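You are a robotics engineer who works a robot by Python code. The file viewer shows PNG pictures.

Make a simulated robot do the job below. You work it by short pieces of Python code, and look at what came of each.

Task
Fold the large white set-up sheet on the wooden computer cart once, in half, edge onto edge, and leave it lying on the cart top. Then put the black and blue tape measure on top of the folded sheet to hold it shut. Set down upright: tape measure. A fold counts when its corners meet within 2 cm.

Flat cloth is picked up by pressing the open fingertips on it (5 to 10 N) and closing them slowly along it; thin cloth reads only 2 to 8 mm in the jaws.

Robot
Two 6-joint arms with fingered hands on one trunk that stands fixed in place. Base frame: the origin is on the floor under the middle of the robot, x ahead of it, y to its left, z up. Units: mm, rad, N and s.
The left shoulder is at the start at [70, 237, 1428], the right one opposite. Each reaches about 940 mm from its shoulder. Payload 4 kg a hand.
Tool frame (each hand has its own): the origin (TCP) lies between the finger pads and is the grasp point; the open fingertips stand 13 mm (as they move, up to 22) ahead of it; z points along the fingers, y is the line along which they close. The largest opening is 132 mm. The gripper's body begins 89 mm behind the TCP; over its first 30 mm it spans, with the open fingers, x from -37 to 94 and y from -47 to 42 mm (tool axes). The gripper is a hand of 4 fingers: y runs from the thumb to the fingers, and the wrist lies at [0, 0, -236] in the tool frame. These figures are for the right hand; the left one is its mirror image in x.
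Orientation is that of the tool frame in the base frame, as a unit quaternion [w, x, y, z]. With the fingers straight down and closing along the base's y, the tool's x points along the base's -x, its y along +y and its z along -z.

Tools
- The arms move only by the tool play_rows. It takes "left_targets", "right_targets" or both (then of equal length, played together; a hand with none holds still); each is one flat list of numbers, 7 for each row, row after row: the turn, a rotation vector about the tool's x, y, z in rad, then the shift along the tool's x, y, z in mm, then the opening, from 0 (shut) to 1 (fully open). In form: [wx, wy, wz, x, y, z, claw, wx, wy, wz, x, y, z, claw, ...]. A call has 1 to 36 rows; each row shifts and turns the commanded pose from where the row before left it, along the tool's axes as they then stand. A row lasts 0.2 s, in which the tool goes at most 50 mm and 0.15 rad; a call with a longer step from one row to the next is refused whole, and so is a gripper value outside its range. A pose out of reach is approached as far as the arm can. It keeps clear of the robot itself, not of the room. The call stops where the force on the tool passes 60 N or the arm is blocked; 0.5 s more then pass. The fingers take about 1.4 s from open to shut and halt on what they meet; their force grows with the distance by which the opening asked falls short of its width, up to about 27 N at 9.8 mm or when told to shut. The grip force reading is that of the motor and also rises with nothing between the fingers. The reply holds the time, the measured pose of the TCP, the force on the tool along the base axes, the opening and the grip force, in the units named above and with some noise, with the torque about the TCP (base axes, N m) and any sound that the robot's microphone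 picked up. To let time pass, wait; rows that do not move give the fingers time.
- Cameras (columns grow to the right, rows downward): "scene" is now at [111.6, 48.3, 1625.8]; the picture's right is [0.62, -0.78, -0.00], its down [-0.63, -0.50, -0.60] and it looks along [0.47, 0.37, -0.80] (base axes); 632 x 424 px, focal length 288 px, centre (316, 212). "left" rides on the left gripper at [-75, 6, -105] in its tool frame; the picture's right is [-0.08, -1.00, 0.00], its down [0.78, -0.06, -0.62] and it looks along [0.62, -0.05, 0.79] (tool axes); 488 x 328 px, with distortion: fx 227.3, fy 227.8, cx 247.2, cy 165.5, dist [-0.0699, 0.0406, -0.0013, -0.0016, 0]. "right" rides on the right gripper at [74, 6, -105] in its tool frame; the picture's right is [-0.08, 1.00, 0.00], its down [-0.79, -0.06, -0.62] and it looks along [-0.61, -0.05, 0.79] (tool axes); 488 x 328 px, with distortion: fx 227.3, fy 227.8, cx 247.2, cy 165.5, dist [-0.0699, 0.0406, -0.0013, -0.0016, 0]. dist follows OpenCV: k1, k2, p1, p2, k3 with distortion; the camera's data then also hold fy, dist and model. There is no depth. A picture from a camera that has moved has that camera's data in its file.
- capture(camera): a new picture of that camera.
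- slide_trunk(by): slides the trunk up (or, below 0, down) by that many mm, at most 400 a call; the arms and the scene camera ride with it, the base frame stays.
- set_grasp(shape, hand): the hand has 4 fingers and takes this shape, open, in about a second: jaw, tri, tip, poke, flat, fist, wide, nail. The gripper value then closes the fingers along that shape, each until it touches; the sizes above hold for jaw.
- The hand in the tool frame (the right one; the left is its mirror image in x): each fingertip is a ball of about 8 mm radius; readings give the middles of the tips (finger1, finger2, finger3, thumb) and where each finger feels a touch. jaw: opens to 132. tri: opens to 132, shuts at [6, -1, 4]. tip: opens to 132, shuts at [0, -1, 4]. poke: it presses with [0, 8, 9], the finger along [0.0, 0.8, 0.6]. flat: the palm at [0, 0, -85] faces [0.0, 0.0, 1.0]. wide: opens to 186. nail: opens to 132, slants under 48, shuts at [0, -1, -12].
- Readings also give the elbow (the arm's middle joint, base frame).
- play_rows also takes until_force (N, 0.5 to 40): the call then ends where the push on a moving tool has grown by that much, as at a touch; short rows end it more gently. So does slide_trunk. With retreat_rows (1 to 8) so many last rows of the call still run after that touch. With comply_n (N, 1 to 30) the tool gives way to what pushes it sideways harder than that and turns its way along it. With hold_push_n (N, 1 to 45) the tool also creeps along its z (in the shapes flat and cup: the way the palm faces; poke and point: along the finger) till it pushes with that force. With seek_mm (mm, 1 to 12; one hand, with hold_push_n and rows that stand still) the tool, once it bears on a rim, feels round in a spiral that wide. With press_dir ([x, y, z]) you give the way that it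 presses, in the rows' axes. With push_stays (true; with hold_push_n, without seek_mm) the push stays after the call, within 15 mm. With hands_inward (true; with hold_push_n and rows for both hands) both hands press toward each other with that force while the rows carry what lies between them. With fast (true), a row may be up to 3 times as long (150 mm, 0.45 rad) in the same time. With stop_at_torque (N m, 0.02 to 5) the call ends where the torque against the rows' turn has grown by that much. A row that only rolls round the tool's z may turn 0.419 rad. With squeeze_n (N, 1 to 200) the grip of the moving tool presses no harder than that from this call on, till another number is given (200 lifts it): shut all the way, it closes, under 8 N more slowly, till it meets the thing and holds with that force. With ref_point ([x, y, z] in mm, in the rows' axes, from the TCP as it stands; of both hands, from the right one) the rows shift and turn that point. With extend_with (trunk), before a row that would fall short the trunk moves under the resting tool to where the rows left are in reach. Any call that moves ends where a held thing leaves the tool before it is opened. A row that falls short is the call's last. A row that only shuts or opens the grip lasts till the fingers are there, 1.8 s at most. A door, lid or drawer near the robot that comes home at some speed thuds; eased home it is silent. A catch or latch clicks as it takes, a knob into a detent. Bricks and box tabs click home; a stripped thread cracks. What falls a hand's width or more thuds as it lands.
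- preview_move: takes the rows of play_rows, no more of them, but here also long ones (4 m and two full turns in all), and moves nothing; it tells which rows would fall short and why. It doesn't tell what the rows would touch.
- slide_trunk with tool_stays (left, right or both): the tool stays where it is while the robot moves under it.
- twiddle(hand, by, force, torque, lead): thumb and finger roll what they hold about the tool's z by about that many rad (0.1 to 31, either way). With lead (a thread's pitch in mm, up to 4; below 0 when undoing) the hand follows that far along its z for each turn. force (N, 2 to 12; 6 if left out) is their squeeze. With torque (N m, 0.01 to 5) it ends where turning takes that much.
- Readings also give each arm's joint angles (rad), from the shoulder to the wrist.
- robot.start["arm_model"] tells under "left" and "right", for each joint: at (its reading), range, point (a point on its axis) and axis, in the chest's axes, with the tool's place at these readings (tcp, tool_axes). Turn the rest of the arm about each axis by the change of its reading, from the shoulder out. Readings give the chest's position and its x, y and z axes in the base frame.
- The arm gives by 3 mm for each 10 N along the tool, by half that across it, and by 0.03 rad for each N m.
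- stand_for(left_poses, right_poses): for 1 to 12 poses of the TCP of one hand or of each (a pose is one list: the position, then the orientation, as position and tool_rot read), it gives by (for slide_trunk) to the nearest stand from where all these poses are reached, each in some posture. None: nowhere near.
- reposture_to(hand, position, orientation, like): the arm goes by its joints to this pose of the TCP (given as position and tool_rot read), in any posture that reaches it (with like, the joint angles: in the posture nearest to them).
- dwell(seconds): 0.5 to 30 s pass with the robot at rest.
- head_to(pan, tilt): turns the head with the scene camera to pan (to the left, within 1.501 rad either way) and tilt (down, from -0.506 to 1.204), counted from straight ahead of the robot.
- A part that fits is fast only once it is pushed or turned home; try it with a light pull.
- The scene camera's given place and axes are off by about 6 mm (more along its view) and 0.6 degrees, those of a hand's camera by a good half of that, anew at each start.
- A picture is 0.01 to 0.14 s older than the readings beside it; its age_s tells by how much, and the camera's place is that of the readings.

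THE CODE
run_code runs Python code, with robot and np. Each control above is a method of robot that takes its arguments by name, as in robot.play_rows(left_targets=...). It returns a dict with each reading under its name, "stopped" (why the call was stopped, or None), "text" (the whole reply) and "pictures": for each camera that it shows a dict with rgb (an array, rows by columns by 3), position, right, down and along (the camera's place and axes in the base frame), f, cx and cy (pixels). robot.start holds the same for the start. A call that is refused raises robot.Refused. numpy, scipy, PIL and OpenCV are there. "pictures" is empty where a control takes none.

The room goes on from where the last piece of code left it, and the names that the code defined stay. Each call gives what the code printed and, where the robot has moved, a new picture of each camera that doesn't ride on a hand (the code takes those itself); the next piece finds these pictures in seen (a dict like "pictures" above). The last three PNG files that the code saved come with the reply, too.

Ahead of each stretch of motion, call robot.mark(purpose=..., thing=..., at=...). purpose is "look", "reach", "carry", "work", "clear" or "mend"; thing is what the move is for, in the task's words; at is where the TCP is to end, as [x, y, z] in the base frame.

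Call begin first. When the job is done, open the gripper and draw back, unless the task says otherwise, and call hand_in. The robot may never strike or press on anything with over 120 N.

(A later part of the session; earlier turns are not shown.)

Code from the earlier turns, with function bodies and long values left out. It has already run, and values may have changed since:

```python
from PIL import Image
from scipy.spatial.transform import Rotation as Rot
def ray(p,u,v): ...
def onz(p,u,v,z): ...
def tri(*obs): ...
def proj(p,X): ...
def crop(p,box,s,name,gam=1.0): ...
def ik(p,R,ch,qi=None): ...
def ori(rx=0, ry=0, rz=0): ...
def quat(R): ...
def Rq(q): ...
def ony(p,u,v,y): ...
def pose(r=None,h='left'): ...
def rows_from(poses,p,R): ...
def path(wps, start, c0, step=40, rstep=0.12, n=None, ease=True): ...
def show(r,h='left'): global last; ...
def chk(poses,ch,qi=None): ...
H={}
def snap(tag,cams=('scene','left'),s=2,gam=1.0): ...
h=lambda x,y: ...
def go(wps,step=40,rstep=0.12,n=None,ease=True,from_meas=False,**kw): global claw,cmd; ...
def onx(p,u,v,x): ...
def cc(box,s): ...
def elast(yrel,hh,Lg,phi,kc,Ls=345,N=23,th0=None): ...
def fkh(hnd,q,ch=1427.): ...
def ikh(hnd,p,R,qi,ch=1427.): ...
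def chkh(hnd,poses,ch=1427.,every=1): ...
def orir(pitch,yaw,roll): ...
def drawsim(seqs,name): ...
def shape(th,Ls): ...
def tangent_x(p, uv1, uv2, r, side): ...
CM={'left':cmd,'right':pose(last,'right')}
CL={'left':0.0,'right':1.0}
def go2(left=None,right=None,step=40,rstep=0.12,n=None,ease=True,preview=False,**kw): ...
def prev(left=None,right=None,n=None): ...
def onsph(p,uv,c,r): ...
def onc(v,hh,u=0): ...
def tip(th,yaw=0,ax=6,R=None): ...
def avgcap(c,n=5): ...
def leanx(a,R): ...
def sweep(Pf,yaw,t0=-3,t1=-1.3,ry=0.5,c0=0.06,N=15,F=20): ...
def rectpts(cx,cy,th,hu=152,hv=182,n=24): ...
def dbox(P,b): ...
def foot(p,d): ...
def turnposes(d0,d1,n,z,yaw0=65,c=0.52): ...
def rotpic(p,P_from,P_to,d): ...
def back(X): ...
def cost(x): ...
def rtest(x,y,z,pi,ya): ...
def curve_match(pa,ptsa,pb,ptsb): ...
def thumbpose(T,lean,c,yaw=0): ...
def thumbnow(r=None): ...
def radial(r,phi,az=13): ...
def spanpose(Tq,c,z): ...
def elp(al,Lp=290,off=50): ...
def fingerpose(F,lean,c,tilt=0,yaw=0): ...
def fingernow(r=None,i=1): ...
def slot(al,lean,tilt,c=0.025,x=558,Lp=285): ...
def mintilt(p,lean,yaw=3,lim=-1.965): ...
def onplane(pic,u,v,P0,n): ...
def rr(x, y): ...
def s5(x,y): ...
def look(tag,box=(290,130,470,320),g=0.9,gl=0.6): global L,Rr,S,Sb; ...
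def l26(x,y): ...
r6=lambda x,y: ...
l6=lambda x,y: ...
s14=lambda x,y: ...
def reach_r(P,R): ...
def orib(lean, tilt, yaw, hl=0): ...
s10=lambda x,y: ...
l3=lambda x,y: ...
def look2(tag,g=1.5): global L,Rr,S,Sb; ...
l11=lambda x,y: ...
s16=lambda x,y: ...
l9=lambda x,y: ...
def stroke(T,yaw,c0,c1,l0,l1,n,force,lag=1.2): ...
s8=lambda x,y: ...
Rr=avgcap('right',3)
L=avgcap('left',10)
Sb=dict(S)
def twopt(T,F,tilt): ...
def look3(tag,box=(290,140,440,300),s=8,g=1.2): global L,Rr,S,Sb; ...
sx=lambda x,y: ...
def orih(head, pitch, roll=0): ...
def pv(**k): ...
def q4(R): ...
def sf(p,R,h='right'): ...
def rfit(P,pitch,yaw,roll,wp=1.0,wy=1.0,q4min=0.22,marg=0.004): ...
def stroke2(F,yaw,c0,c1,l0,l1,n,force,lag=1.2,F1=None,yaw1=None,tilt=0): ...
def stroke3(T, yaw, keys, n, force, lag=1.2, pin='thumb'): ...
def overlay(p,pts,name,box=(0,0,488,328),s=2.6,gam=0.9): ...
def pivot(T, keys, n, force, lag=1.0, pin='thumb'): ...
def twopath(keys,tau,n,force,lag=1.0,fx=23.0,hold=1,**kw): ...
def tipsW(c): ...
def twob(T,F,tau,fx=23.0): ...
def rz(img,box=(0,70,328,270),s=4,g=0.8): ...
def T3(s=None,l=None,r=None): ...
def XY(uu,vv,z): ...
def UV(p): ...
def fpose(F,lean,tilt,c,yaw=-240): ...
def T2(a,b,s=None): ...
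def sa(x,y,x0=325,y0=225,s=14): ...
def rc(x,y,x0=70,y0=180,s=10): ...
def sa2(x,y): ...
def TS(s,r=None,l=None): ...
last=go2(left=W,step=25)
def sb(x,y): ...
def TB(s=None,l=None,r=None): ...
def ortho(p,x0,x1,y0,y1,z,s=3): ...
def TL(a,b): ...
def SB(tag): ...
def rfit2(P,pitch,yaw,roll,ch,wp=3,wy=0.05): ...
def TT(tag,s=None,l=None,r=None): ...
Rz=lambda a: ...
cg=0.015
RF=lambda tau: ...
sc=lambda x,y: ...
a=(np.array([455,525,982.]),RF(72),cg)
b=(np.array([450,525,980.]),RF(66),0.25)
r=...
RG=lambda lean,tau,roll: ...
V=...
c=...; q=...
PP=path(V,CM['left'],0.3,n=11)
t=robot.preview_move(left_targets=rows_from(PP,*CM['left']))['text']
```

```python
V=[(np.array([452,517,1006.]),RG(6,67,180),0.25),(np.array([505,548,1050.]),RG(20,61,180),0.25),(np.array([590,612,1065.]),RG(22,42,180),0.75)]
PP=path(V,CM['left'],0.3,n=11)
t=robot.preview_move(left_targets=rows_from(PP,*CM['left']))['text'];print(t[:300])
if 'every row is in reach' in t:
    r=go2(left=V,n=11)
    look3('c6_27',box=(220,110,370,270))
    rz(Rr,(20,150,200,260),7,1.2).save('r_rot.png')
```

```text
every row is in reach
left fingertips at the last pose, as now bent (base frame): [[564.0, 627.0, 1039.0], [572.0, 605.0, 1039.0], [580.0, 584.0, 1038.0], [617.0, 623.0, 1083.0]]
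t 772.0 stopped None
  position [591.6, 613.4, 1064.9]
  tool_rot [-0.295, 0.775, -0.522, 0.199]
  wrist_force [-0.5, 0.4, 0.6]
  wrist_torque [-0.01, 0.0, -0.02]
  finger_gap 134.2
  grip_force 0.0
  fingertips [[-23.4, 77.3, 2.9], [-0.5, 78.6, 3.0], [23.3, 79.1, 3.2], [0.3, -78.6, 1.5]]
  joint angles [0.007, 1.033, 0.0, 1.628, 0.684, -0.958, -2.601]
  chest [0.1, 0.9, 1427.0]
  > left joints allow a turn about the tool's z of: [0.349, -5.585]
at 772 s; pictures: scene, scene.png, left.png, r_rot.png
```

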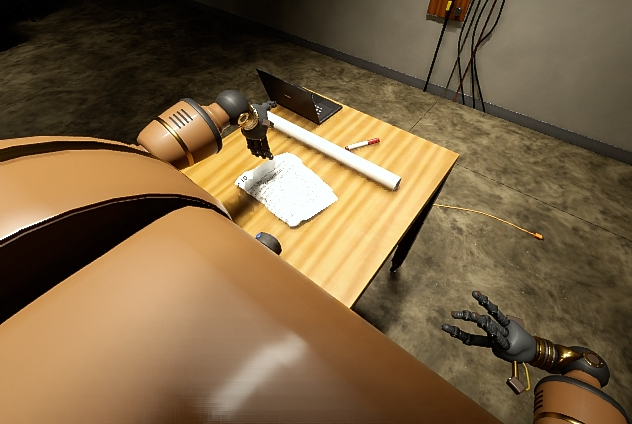

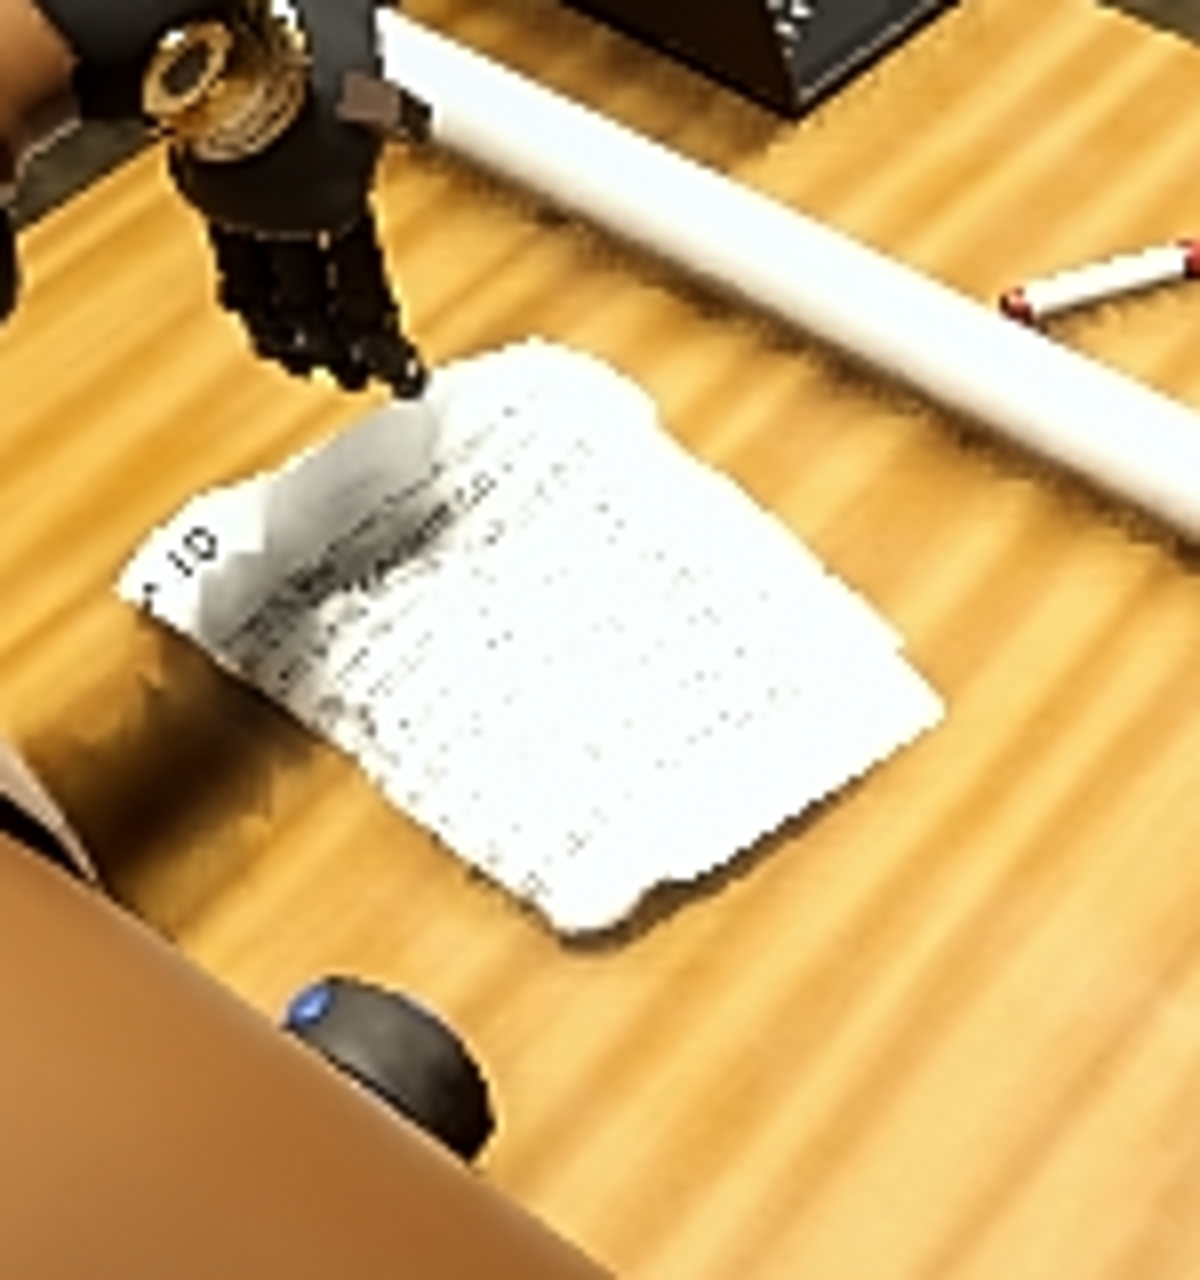

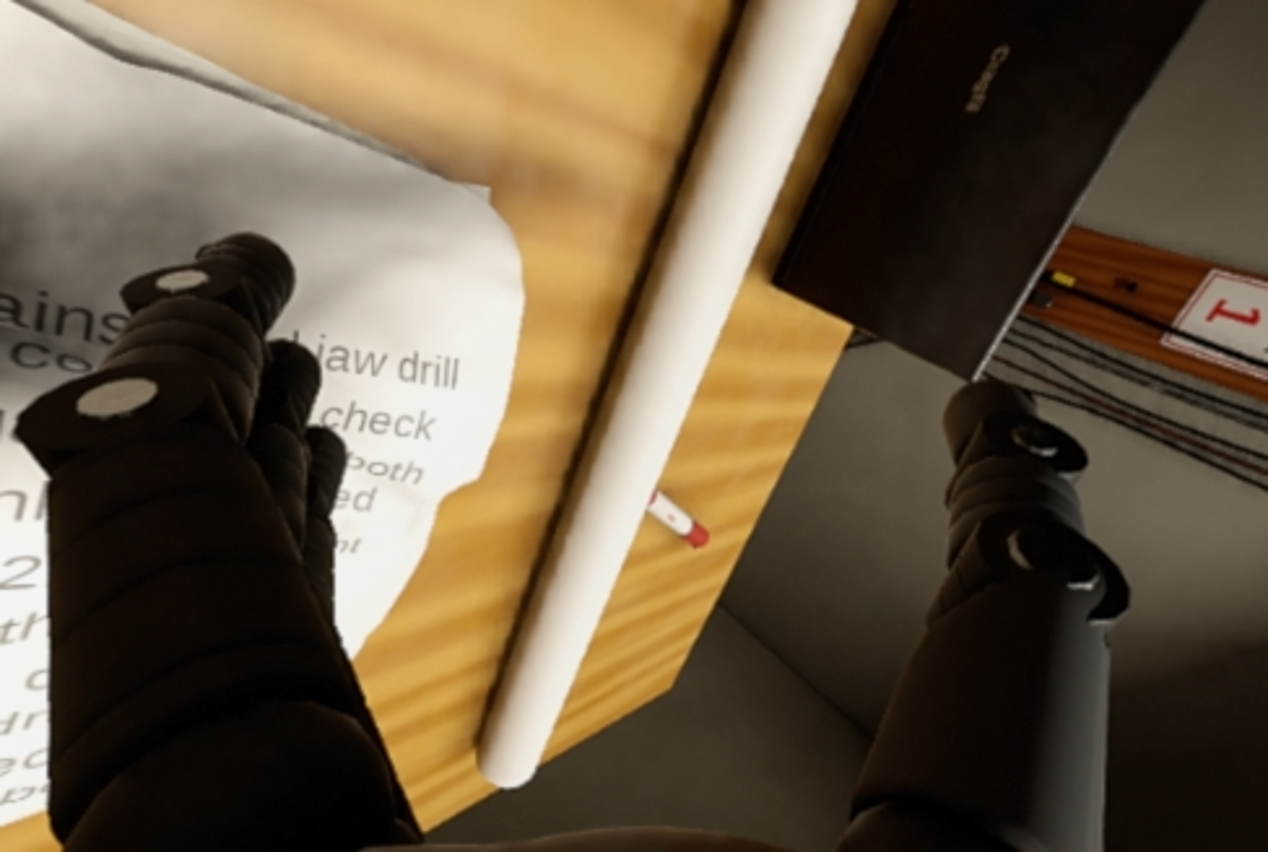

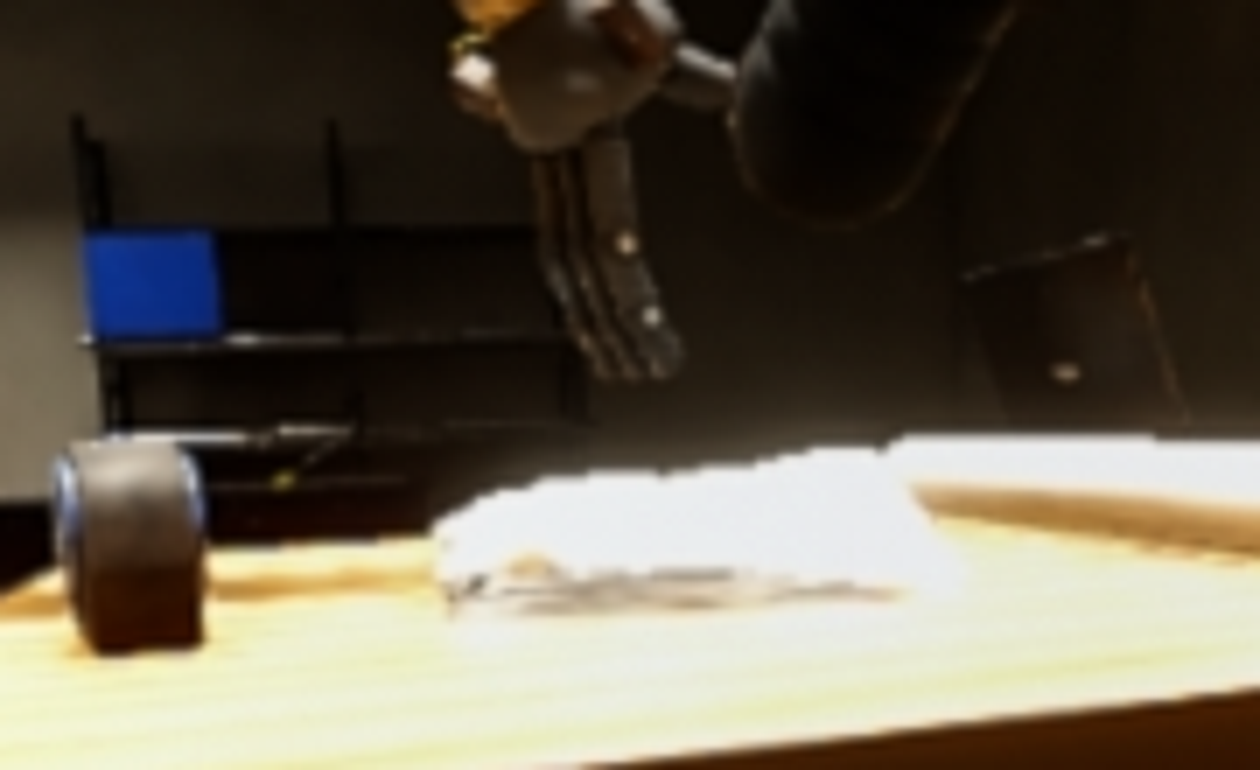

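```python
print('corner',onz(L,*l26(490,187),916))
tags=['c6_9l','c6_5l','c6_17l','c6_4l','c6_14s','c6_27r']
M=Image.new('RGB',(1500,1000))
BX={}
for i,tg in enumerate(tags):
    P=H[tg] if not tg.endswith('s') else SB(tg[:-1])
    uv=proj(P,[(336,402,950)])[0];d=np.linalg.norm(np.array(P['position'])-[336,402,950]);hw=int(P['f']*62/d)+3
    box=(int(uv[0])-hw,int(uv[1])-hw,int(uv[0])+hw,int(uv[1])+hw);BX[tg]=(P,box)
    a=(255*(P['rgb']/255.)**0.5).astype(np.uint8)
    M.paste(Image.fromarray(a).crop(box).resize((500,500),Image.BICUBIC),((i%3)*500,(i//3)*500))
M.save('m.png')
```

```text
corner [635.84 632.92 916.  ]
at 772 s; pictures: m.png
```

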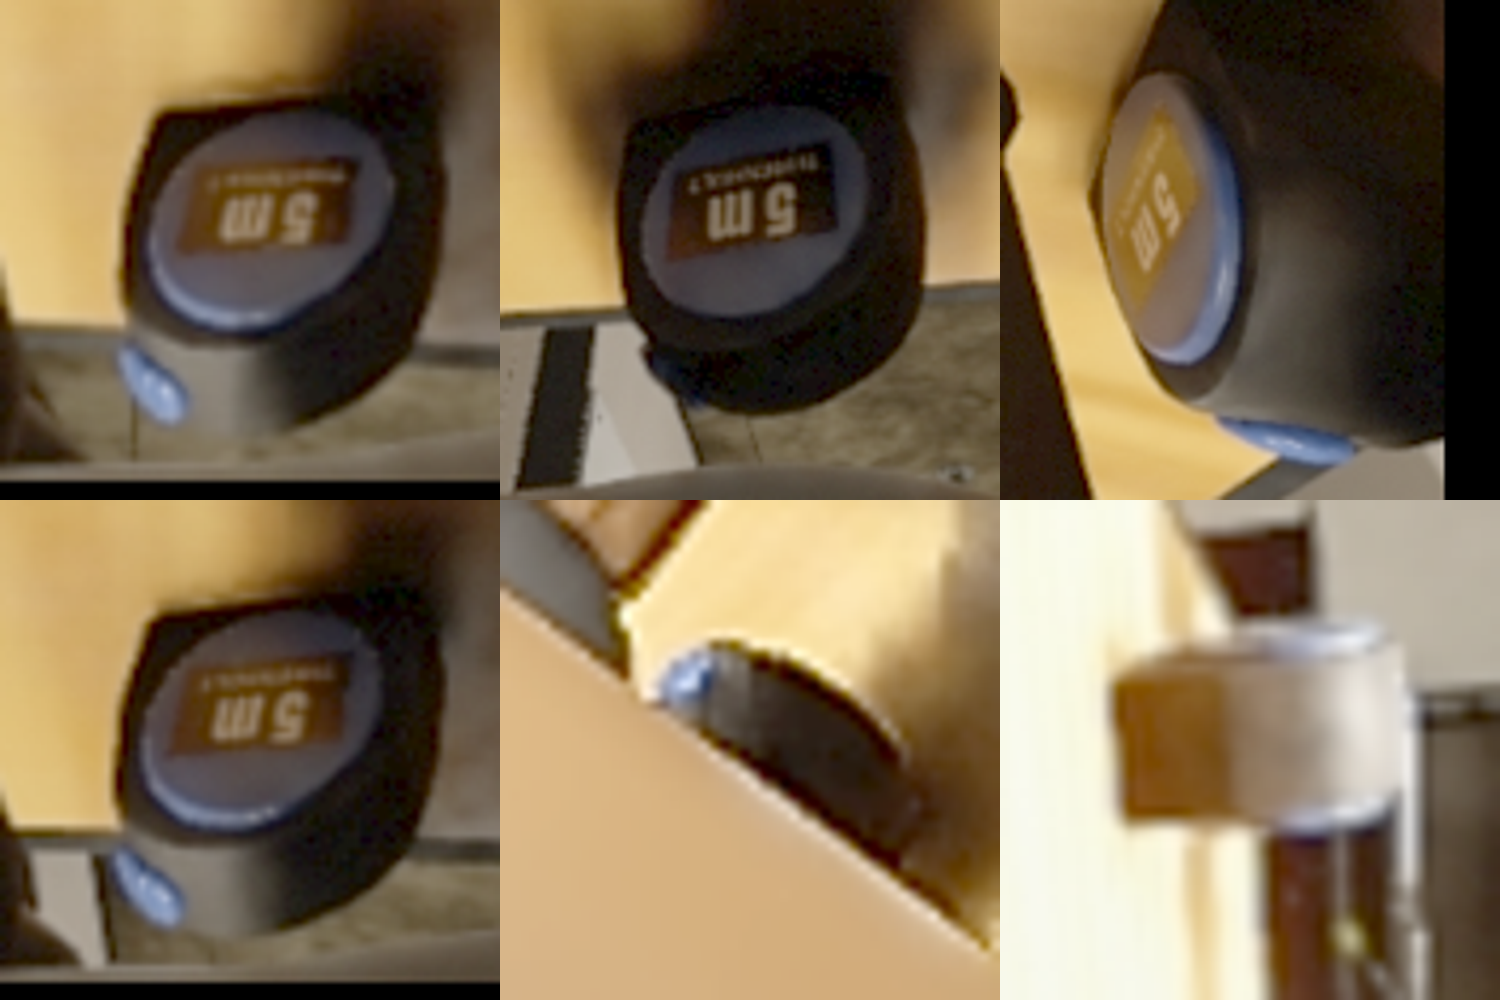

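```python
def mp(tg,x,y):
    i=tags.index(tg);P,b=BX[tg];s=500/(b[2]-b[0])
    return (P,b[0]+(x-(i%3)*500)/s-0.5,b[1]+(y-(i//3)*500)/s-0.5)
F={'lab_bot_+y':[('c6_9l',192,163),('c6_5l',676,168),('c6_4l',185,668)],
'lab_bot_-y':[('c6_9l',360,157),('c6_5l',830,140),('c6_17l',1163,98),('c6_4l',350,650)],
'lab_top_-y':[('c6_9l',350,247),('c6_5l',836,230),('c6_17l',1198,175),('c6_4l',343,742)],
'lab_top_+y':[('c6_9l',176,255),('c6_5l',667,262),('c6_17l',1140,312),('c6_4l',167,757)],
'button':[('c6_9l',152,380),('c6_17l',1290,445),('c6_4l',148,888),('c6_14s',688,682)]}
for k,v in F.items():
    X,e=tri(*[mp(*o) for o in v]);print(k,X.round(1),np.round(e,1))
for o in [('c6_9l',158,115),('c6_4l',153,617),('c6_5l',628,122),('c6_5l',905,80),('c6_4l',435,590),('c6_9l',437,97),('c6_27r',1115,680),('c6_27r',1125,825)]:
    print(o,onz(*mp(*o),915).round(1))
def ony(P,u,v,y):
    o,d=ray(P,u,v);return o+d*(y-o[1])/d[1]
for o in [(1115,680),(1125,825),(1300,620),(1330,835),(1405,720),(1228,750)]:
    print(o,[ony(*mp('c6_27r',*o),y).round(1) for y in (365,400)])
```

```text
lab_bot_+y [334.5 423.3 924.8] [1.  1.6 1. ]
lab_bot_-y [358.1 381.3 936.7] [1.9 1.2 1.5 0.5]
lab_top_-y [358.2 380.1 959.5] [2.3 1.6 3.5 1.3]
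lab_top_+y [349.7 418.6 959.3] [1.5 1.4 2.1 1.1]
button [332.3 418.5 978.5] [0.4 1.2 0.5 0.8]
('c6_9l', 158, 115) [337.5 433.5 915. ]
('c6_4l', 153, 617) [339.1 434.1 915. ]
('c6_5l', 628, 122) [344.7 435.5 915. ]
('c6_5l', 905, 80) [353.1 362.4 915. ]
('c6_4l', 435, 590) [354.1 363.4 915. ]
('c6_9l', 437, 97) [351.9 364.4 915. ]
('c6_27r', 1115, 680) [313.1 416.1 915. ]
('c6_27r', 1125, 825) [346.1 411.5 915. ]
(1115, 680) [array([320.1, 365. , 920.6]), array([315.3, 400. , 916.8])]
(1125, 825) [array([350. , 365. , 920.2]), array([347.1, 400. , 916.3])]
(1300, 620) [array([312.4, 365. , 963.1]), array([307.1, 400. , 961.9])]
(1330, 835) [array([356.5, 365. , 967.1]), array([353.9, 400. , 966.2])]
(1405, 720) [array([334.5, 365. , 985.3]), array([330.6, 400. , 985.5])]
(1228, 750) [array([336.8, 365. , 945.1]), array([333. , 400. , 942.8])]
at 772 s; pictures: none, as the robot has not moved
```

```python
yt=-78.7
q=np.array([0,0.6,0,2.0,0.6,-1.8,0.3])
for p,tau,yw in [((331.5,396,955),0,yt),((331.5,396,975),0,yt),((331.5,396,1000),0,yt),((334,396,1000),6,yt),((345,398,1030),12,yt),((400,420,1050),14,-85),((520,470,1050),10,-92),((585,490,1025),0,-95),((585,490,957),0,-95),((585,515,957),0,-95)]:
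    q,e=ikh('left',np.array(p,float),orib(0,tau,yw),q);print(p,tau,q.round(2),round(e,1))
```

```text
(331.5, 396, 955) 0 [-0.4   0.95  0.    2.15  0.84 -1.54  0.66] 0.0
(331.5, 396, 975) 0 [-0.41  1.04  0.    2.19  0.92 -1.51  0.73] 0.0
(331.5, 396, 1000) 0 [-0.44  1.2   0.    2.24  1.02 -1.44  0.82] 0.0
(334, 396, 1000) 6 [-0.67  1.57  0.    2.29  1.   -1.02  1.08] 1.8
(345, 398, 1030) 12 [-0.61  1.57  0.    2.34  0.94 -1.08  1.15] 17.8
(400, 420, 1050) 14 [-0.48  1.57  0.    2.23  1.08 -1.05  0.89] 9.3
(520, 470, 1050) 10 [-0.88  2.33  0.    1.77  2.01 -0.4   0.33] 0.0
(585, 490, 1025) 0 [-1.15  2.57  0.    1.33  2.78 -0.62 -0.33] 7.3
(585, 490, 957) 0 [-1.15  2.52  0.    1.48  2.6  -0.38 -0.17] 51.9
(585, 515, 957) 0 [-1.15  2.48  0.    1.45  2.59 -0.39 -0.21] 54.5
at 772 s; pictures: none, as the robot has not moved
```

```python
Ry=lambda a:Rot.from_euler('y',a,degrees=True).as_matrix()
GT=lambda yw,tau=0,ln=12:orib(0,tau,yw)@Ry(ln)
q=np.array([0,0.6,0,2.0,0.6,-1.8,0.3])
for p,tau,yw in [((331.5,396,955),0,yt),((331.5,390,1000),0,yt),((336,388,1025),3,yt),((400,415,1050),10,-85),((520,470,1050),10,-92),((585,490,1025),0,-95),((585,490,957),0,-95),((585,515,957),0,-95)]:
    q,e=ikh('left',np.array(p,float),GT(yw,tau),q);print(p,tau,q.round(2),round(e,1))
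CM['left']=pose(last,'left')
A1=[(np.array([540,540,1070.]),orib(14,28,-205),0.6),(np.array([440,455,1055.]),orib(16,16,-135),0.5),(np.array([345,392,1022.]),GT(yt,4,14),0.48)]
A2=[(np.array([332,393,990.]),GT(yt),0.45),(np.array([331.5,396,955.]),GT(yt),0.42)]
PP=path(A1,CM['left'],CL['left'],n=28)
print(robot.preview_move(left_targets=rows_from(PP+path(A2,A1[-1][:2],0.48,n=6),*CM['left']))['text'])
```

```text
(331.5, 396, 955) 0 [-0.29  0.63  0.    2.18  0.43 -1.88  0.5 ] 0.0
(331.5, 390, 1000) 0 [-0.25  0.71  0.    2.27  0.54 -1.98  0.59] 0.0
(336, 388, 1025) 3 [-0.25  0.8   0.    2.34  0.62 -1.96  0.69] 0.0
(400, 415, 1050) 10 [-0.16  0.9   0.    2.26  0.67 -1.81  0.59] 0.0
(520, 470, 1050) 10 [ 0.21  0.67  0.    1.84  0.48 -1.84  0.08] 0.0
(585, 490, 1025) 0 [ 0.51  0.47  0.    1.4   0.22 -1.88 -0.24] 0.0
(585, 490, 957) 0 [ 0.47  0.43  0.    1.27  0.18 -1.72 -0.25] 0.0
(585, 515, 957) 0 [ 0.48  0.47  0.    1.22  0.22 -1.68 -0.27] 0.0
every row is in reach
left fingertips at the last pose, as now bent (base frame): [[411.0, 389.0, 946.0], [407.0, 412.0, 951.0], [403.0, 434.0, 955.0], [253.0, 381.0, 952.0]]
at 772 s; pictures: scene
```

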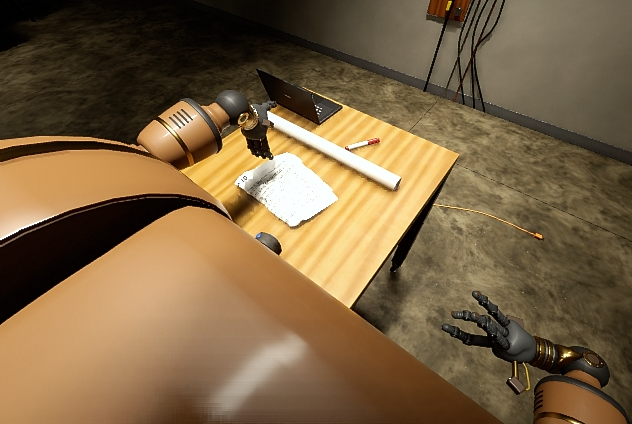

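```python
robot.mark(purpose="reach",thing="tape measure",at=[331.5,396,955])
A1=[(np.array([540,540,1070.]),orib(14,28,-205),0.6),(np.array([440,455,1055.]),orib(16,16,-135),0.5),(np.array([345,392,1025.]),GT(yt,4,14),0.48),(np.array([333,391,1003.]),GT(yt,1,12),0.46)]
r=go2(left=A1,n=30)
look3('c6_28',box=(220,130,370,290))
Lx=L;im=Image.open('left.png').convert('RGB');from PIL import ImageDraw
d=ImageDraw.Draw(im);n_=np.array([0.98,0.196,0]);t_=np.array([-0.196,0.98,0]);C=np.array([331.5,396,950.])
for s in (-22,22):
    pts=proj(Lx,[C+s*n_+29*(np.cos(a)*t_+np.sin(a)*np.array([0,0,1.])) for a in np.linspace(0,6.28,40)])*2.6+1.3
    d.line([tuple(p) for p in pts],fill=(0,255,0),width=1)
im.save('left.png')
```

```text
t 778.4 stopped None
  position [331.2, 390.9, 1002.6]
  tool_rot [-0.073, 0.631, 0.769, 0.072]
  wrist_force [0.4, 0.0, 0.1]
  wrist_torque [-0.01, -0.01, 0.02]
  finger_gap 85.0
  grip_force 0.1
  fingertips [[-22.5, 49.7, 5.3], [-0.5, 50.1, 5.5], [22.9, 50.9, 4.8], [-0.5, -51.6, 3.7]]
  joint angles [-0.272, 0.744, 0.0, 2.29, 0.557, -1.948, 0.62]
  chest [0.1, 0.9, 1427.0]
  > left joints allow a turn about the tool's z of: [3.491, -2.269]
at 778 s; pictures: scene, scene.png, r_rot.png, left.png
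```

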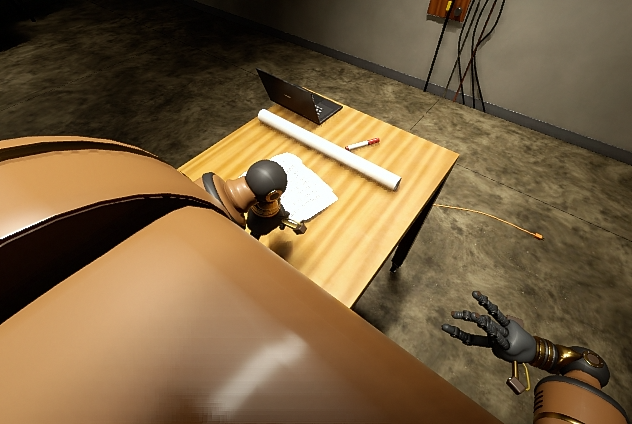

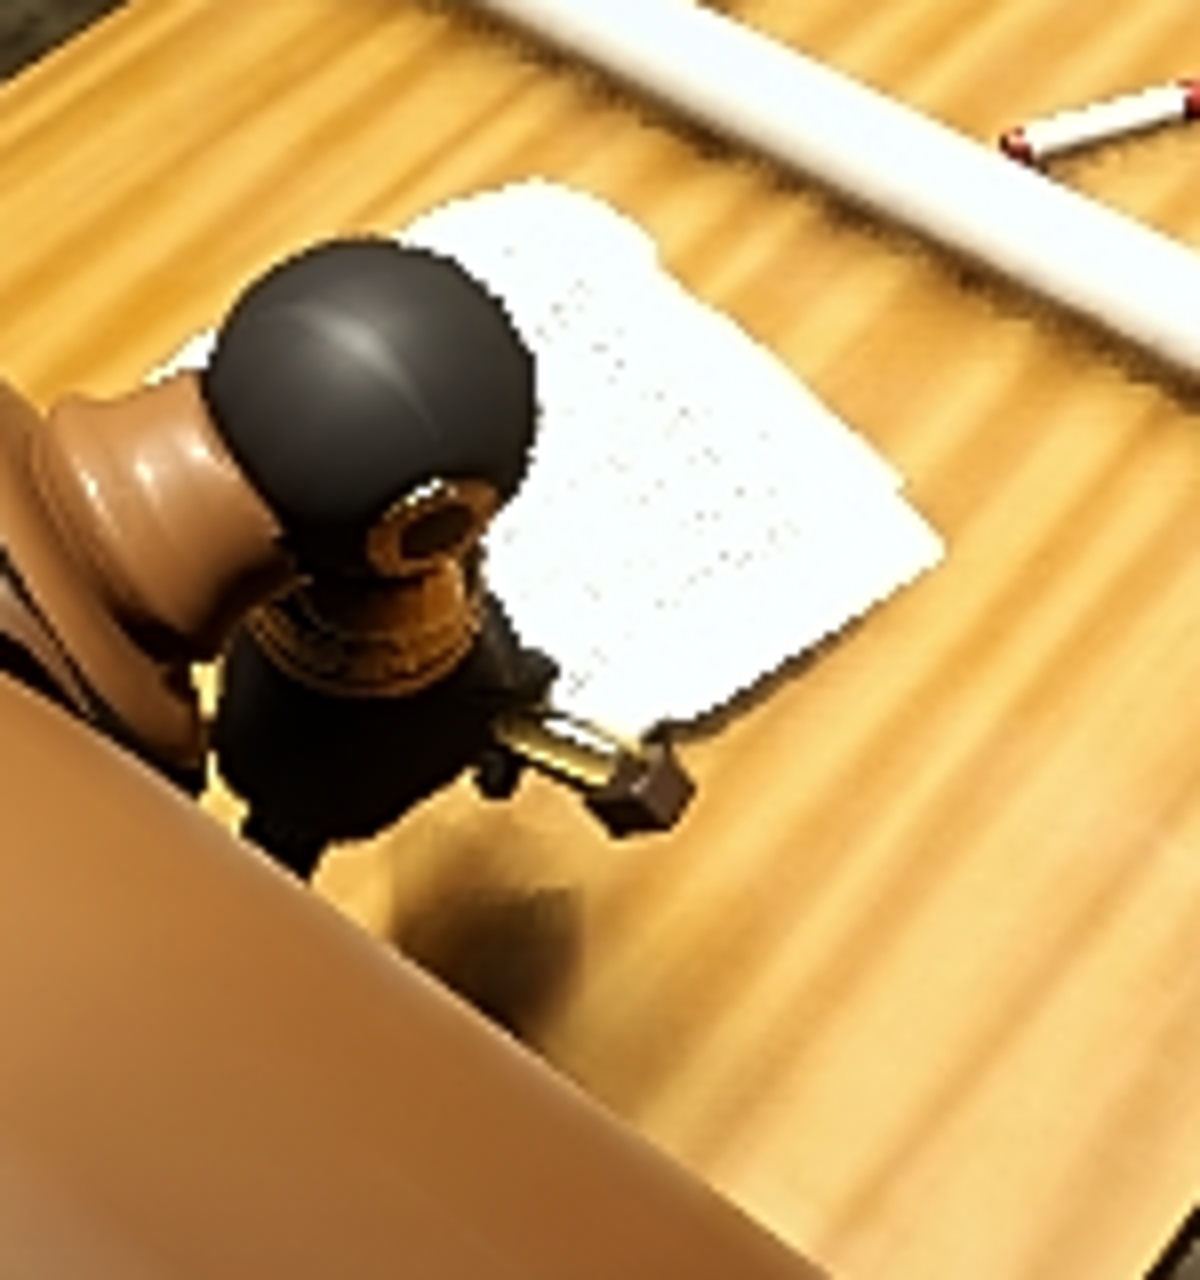

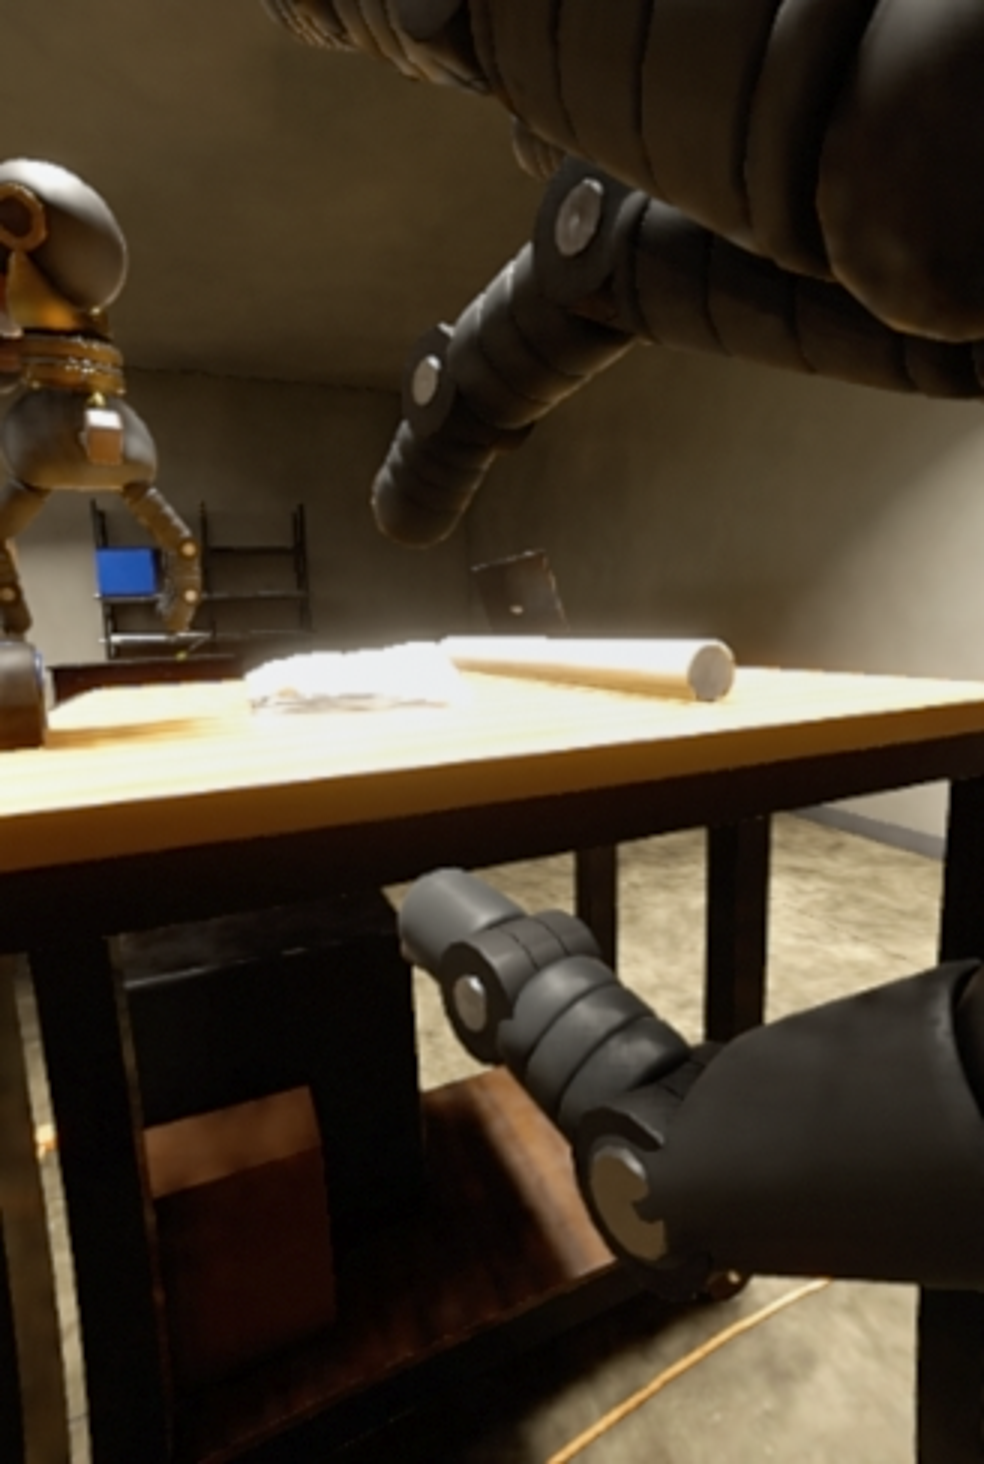

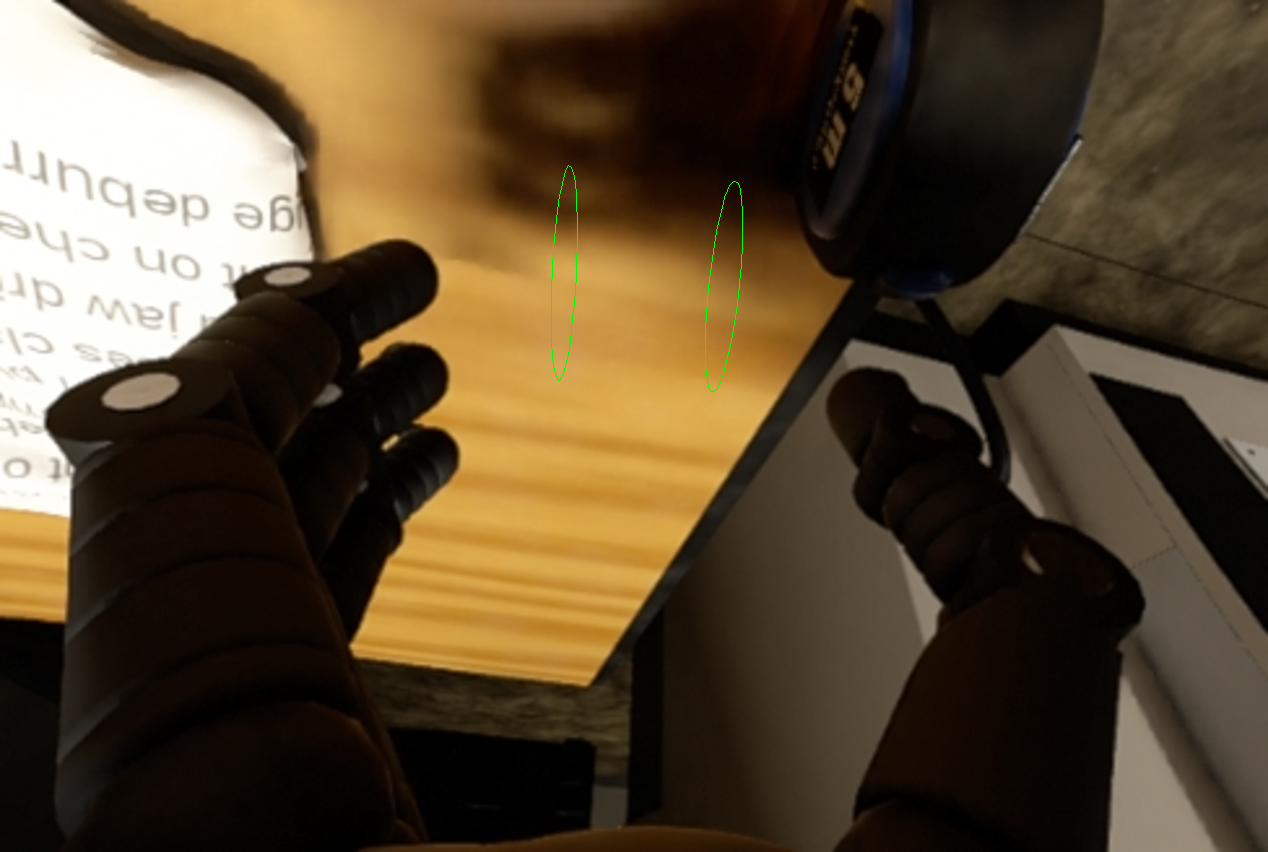

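```python
p0=np.array([591.6,613.4,1064.9]);R0=RG(22,42,180)
PP=path(A1,(p0,R0),0.75,n=30)
for i,(p,R,c) in enumerate(PP):
    a,b=tipsW(c);tips=[p+R@a]+[p+R@np.array([x,b[1],b[2]]) for x in (-23,0,23)]
    if i>=18 or i%3==0: print(i,p.round(0),'thumb',tips[0].round(0),'lowest finger',min(tips[1:],key=lambda t:t[2]).round(0))
print(r['text'][-700:])
Lx=avgcap('left',12);Rx=avgcap('right',12)
crop(Lx,(270,0,450,140),7,'left.png',0.5)
rz(Rx,(0,200,50,265),16,0.7).save('r_rot.png')
```

```text
0 [ 589.  609. 1065.] thumb [ 643.  634. 1115.] lowest finger [ 529.  607. 1011.]
3 [ 568.  576. 1069.] thumb [ 611.  618. 1107.] lowest finger [ 515.  554. 1019.]
6 [ 544.  544. 1070.] thumb [ 572.  598. 1095.] lowest finger [ 502.  506. 1030.]
9 [ 519.  518. 1069.] thumb [ 529.  577. 1087.] lowest finger [ 492.  467. 1035.]
12 [ 493.  496. 1065.] thumb [ 485.  554. 1076.] lowest finger [ 483.  438. 1038.]
15 [ 466.  475. 1060.] thumb [ 442.  527. 1063.] lowest finger [ 474.  417. 1040.]
18 [ 438.  454. 1055.] thumb [ 401.  495. 1052.] lowest finger [ 463.  401. 1041.]
19 [ 429.  446. 1053.] thumb [ 388.  483. 1049.] lowest finger [ 459.  396. 1040.]
20 [ 421.  438. 1051.] thumb [ 376.  470. 1047.] lowest finger [ 455.  391. 1040.]
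21 [ 412.  430. 1050.] thumb [ 364.  457. 1044.] lowest finger [ 451.  387. 1039.]
22 [ 403.  422. 1048.] thumb [ 353.  444. 1042.] lowest finger [ 447.  383. 1038.]
23 [ 394.  415. 1046.] thumb [ 342.  430. 1039.] lowest finger [ 441.  380. 1037.]
24 [ 384.  408. 1043.] thumb [ 332.  418. 1036.] lowest finger [ 435.  378. 1035.]
25 [ 374.  401. 1039.] thumb [ 321.  406. 1032.] lowest finger [ 427.  377. 1031.]
26 [ 363.  396. 1034.] thumb [ 309.  395. 1027.] lowest finger [ 418.  378. 1027.]
27 [ 350.  393. 1028.] thumb [ 298.  386. 1021.] lowest finger [ 407.  380. 1021.]
28 [ 339.  391. 1016.] thumb [ 288.  382. 1010.] lowest finger [ 395.  381. 1009.]
29 [ 333.  391. 1003.] thumb [282. 382. 998.] lowest finger [388. 380. 994.]
 478.7, 1165.5]
right_position: [441.7, -70.8, 967.5]
right_tool_rot: [-0.102, -0.085, 0.732, 0.669]
right_wrist_force: [0.6, -0.4, 1.0]
right_wrist_torque: [-0.02, -0.03, 0.01]
right_finger_gap: 58.2
right_grip_force: 0.1
right_shape: tip
right_fingertips: [[23.2, 103.5, -12.4], [-0.1, 36.7, 4.7], [-23.0, 102.9, -11.8], [0.6, -38.8, 3.7]]
right_joint angles: [0.211, 0.119, 0.0, 1.152, 1.536, -1.861, -1.777]
right_elbow: [174.9, -277.0, 1085.3]
left joints allow a turn about the tool's z of: [3.491, -2.269]
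trunk travel left (down, up): [-910.0, 30.0]
chest position: [0.1, 0.9, 1427.0]
chest axes: [[1.0, -0.0001, 0.0], [0.0001, 1.0, -0.0001], [0.0, 0.0001, 1.0]]
head pan, tilt: [0.67, 0.923]
at 778 s; pictures: left.png, r_rot.png
```

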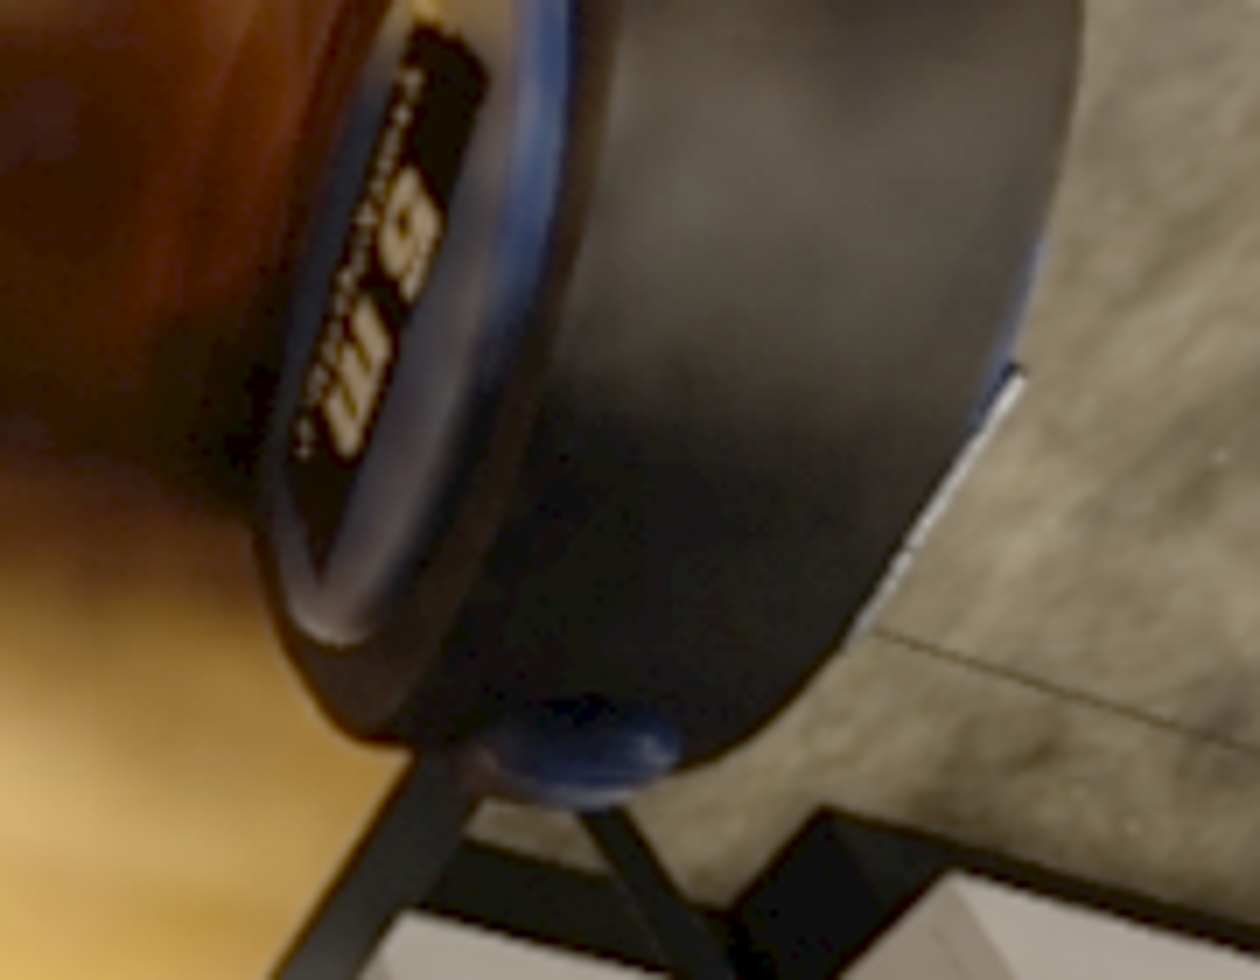

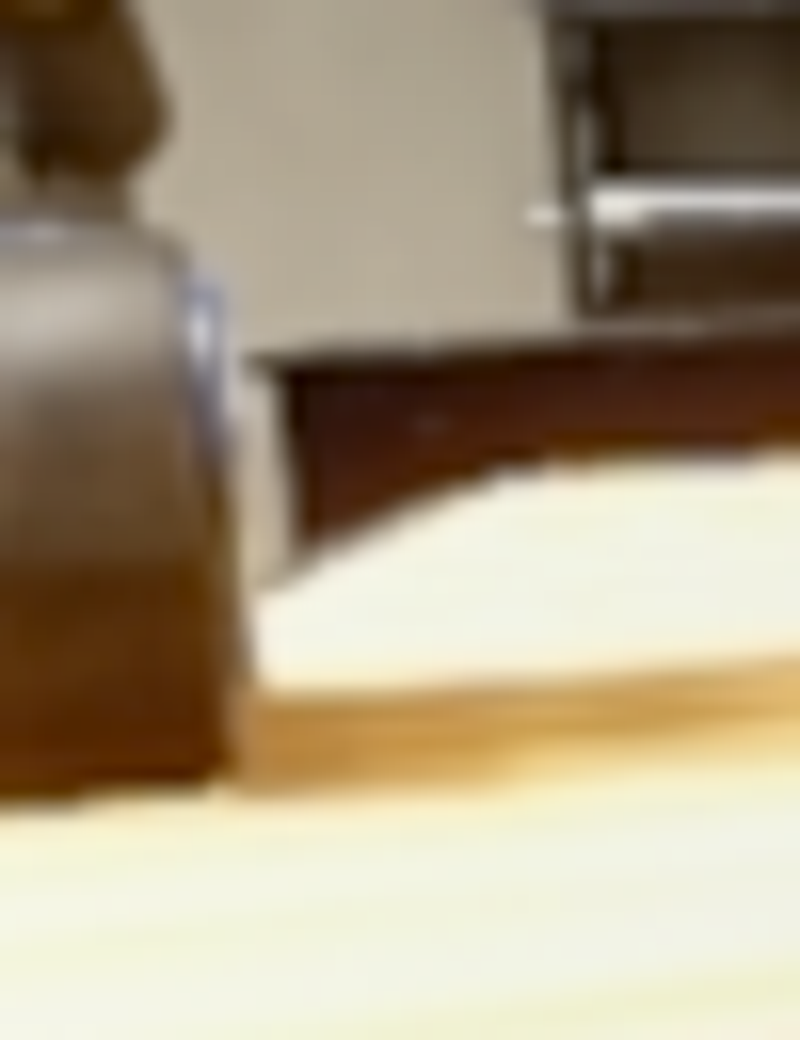

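```python
f=lambda x,y:(270+x/7-0.5,y/7-0.5)
for nm,(xy,z) in dict(bot_my=((413,25),937),top_my=((490,70),959.5),top_py=((322,570),959.5),bot_py=((288,470),937),button=((580,760),978.5),discTop=((560,130),977),bodyTopR=((1080,60),984)).items():
    print(nm,onz(Lx,*f(*xy),z).round(1))
g=lambda x,y:rr((0+x/16)*3,(200+y/16)*3)
print('base corner',onz(Rx,*g(240,780),915).round(1),'disc edge',[ony(Rx,*g(225,330),y).round(1) for y in (330,345)])
print('edge',[onz(Lx,*l26(*uv),915).round(0) for uv in [(852,282),(720,480),(595,680)]])
```

```text
bot_my [304.5 322.4 937. ]
top_my [305.3 319.6 959.5]
top_py [298.3 357.3 959.5]
bot_py [297.  358.9 937. ]
button [278.  357.4 978.5]
discTop [305.9 318.3 977. ]
bodyTopR [283.2 306.2 984. ]
base corner [288.7 339.6 915. ] disc edge [array([294.9, 330. , 972. ]), array([292. , 345. , 971.7])]
edge [array([256., 398., 915.]), array([258., 523., 915.]), array([251., 860., 915.])]
at 778 s; pictures: none, as the robot has not moved
```

```python
look3('c7_01',box=(290,140,480,330),s=6)
print(proj(L,[(279,335,950),(279,335,986),(305,320,950),(298,358,950)]))
print(proj(Sb,[(279,335,950),(279,335,986),(612,350,916),(632,385,916),(585,490,950)]))
```

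```text
[[360.28  48.52]
 [382.18  80.01]
 [335.25   4.86]
 [312.97  74.47]]
[[268.42 273.47]
 [266.47 267.08]
 [339.26 199.7 ]
 [334.12 190.88]
 [299.89 177.35]]
at 778 s; pictures: scene.png, left.png, r_rot.png
```

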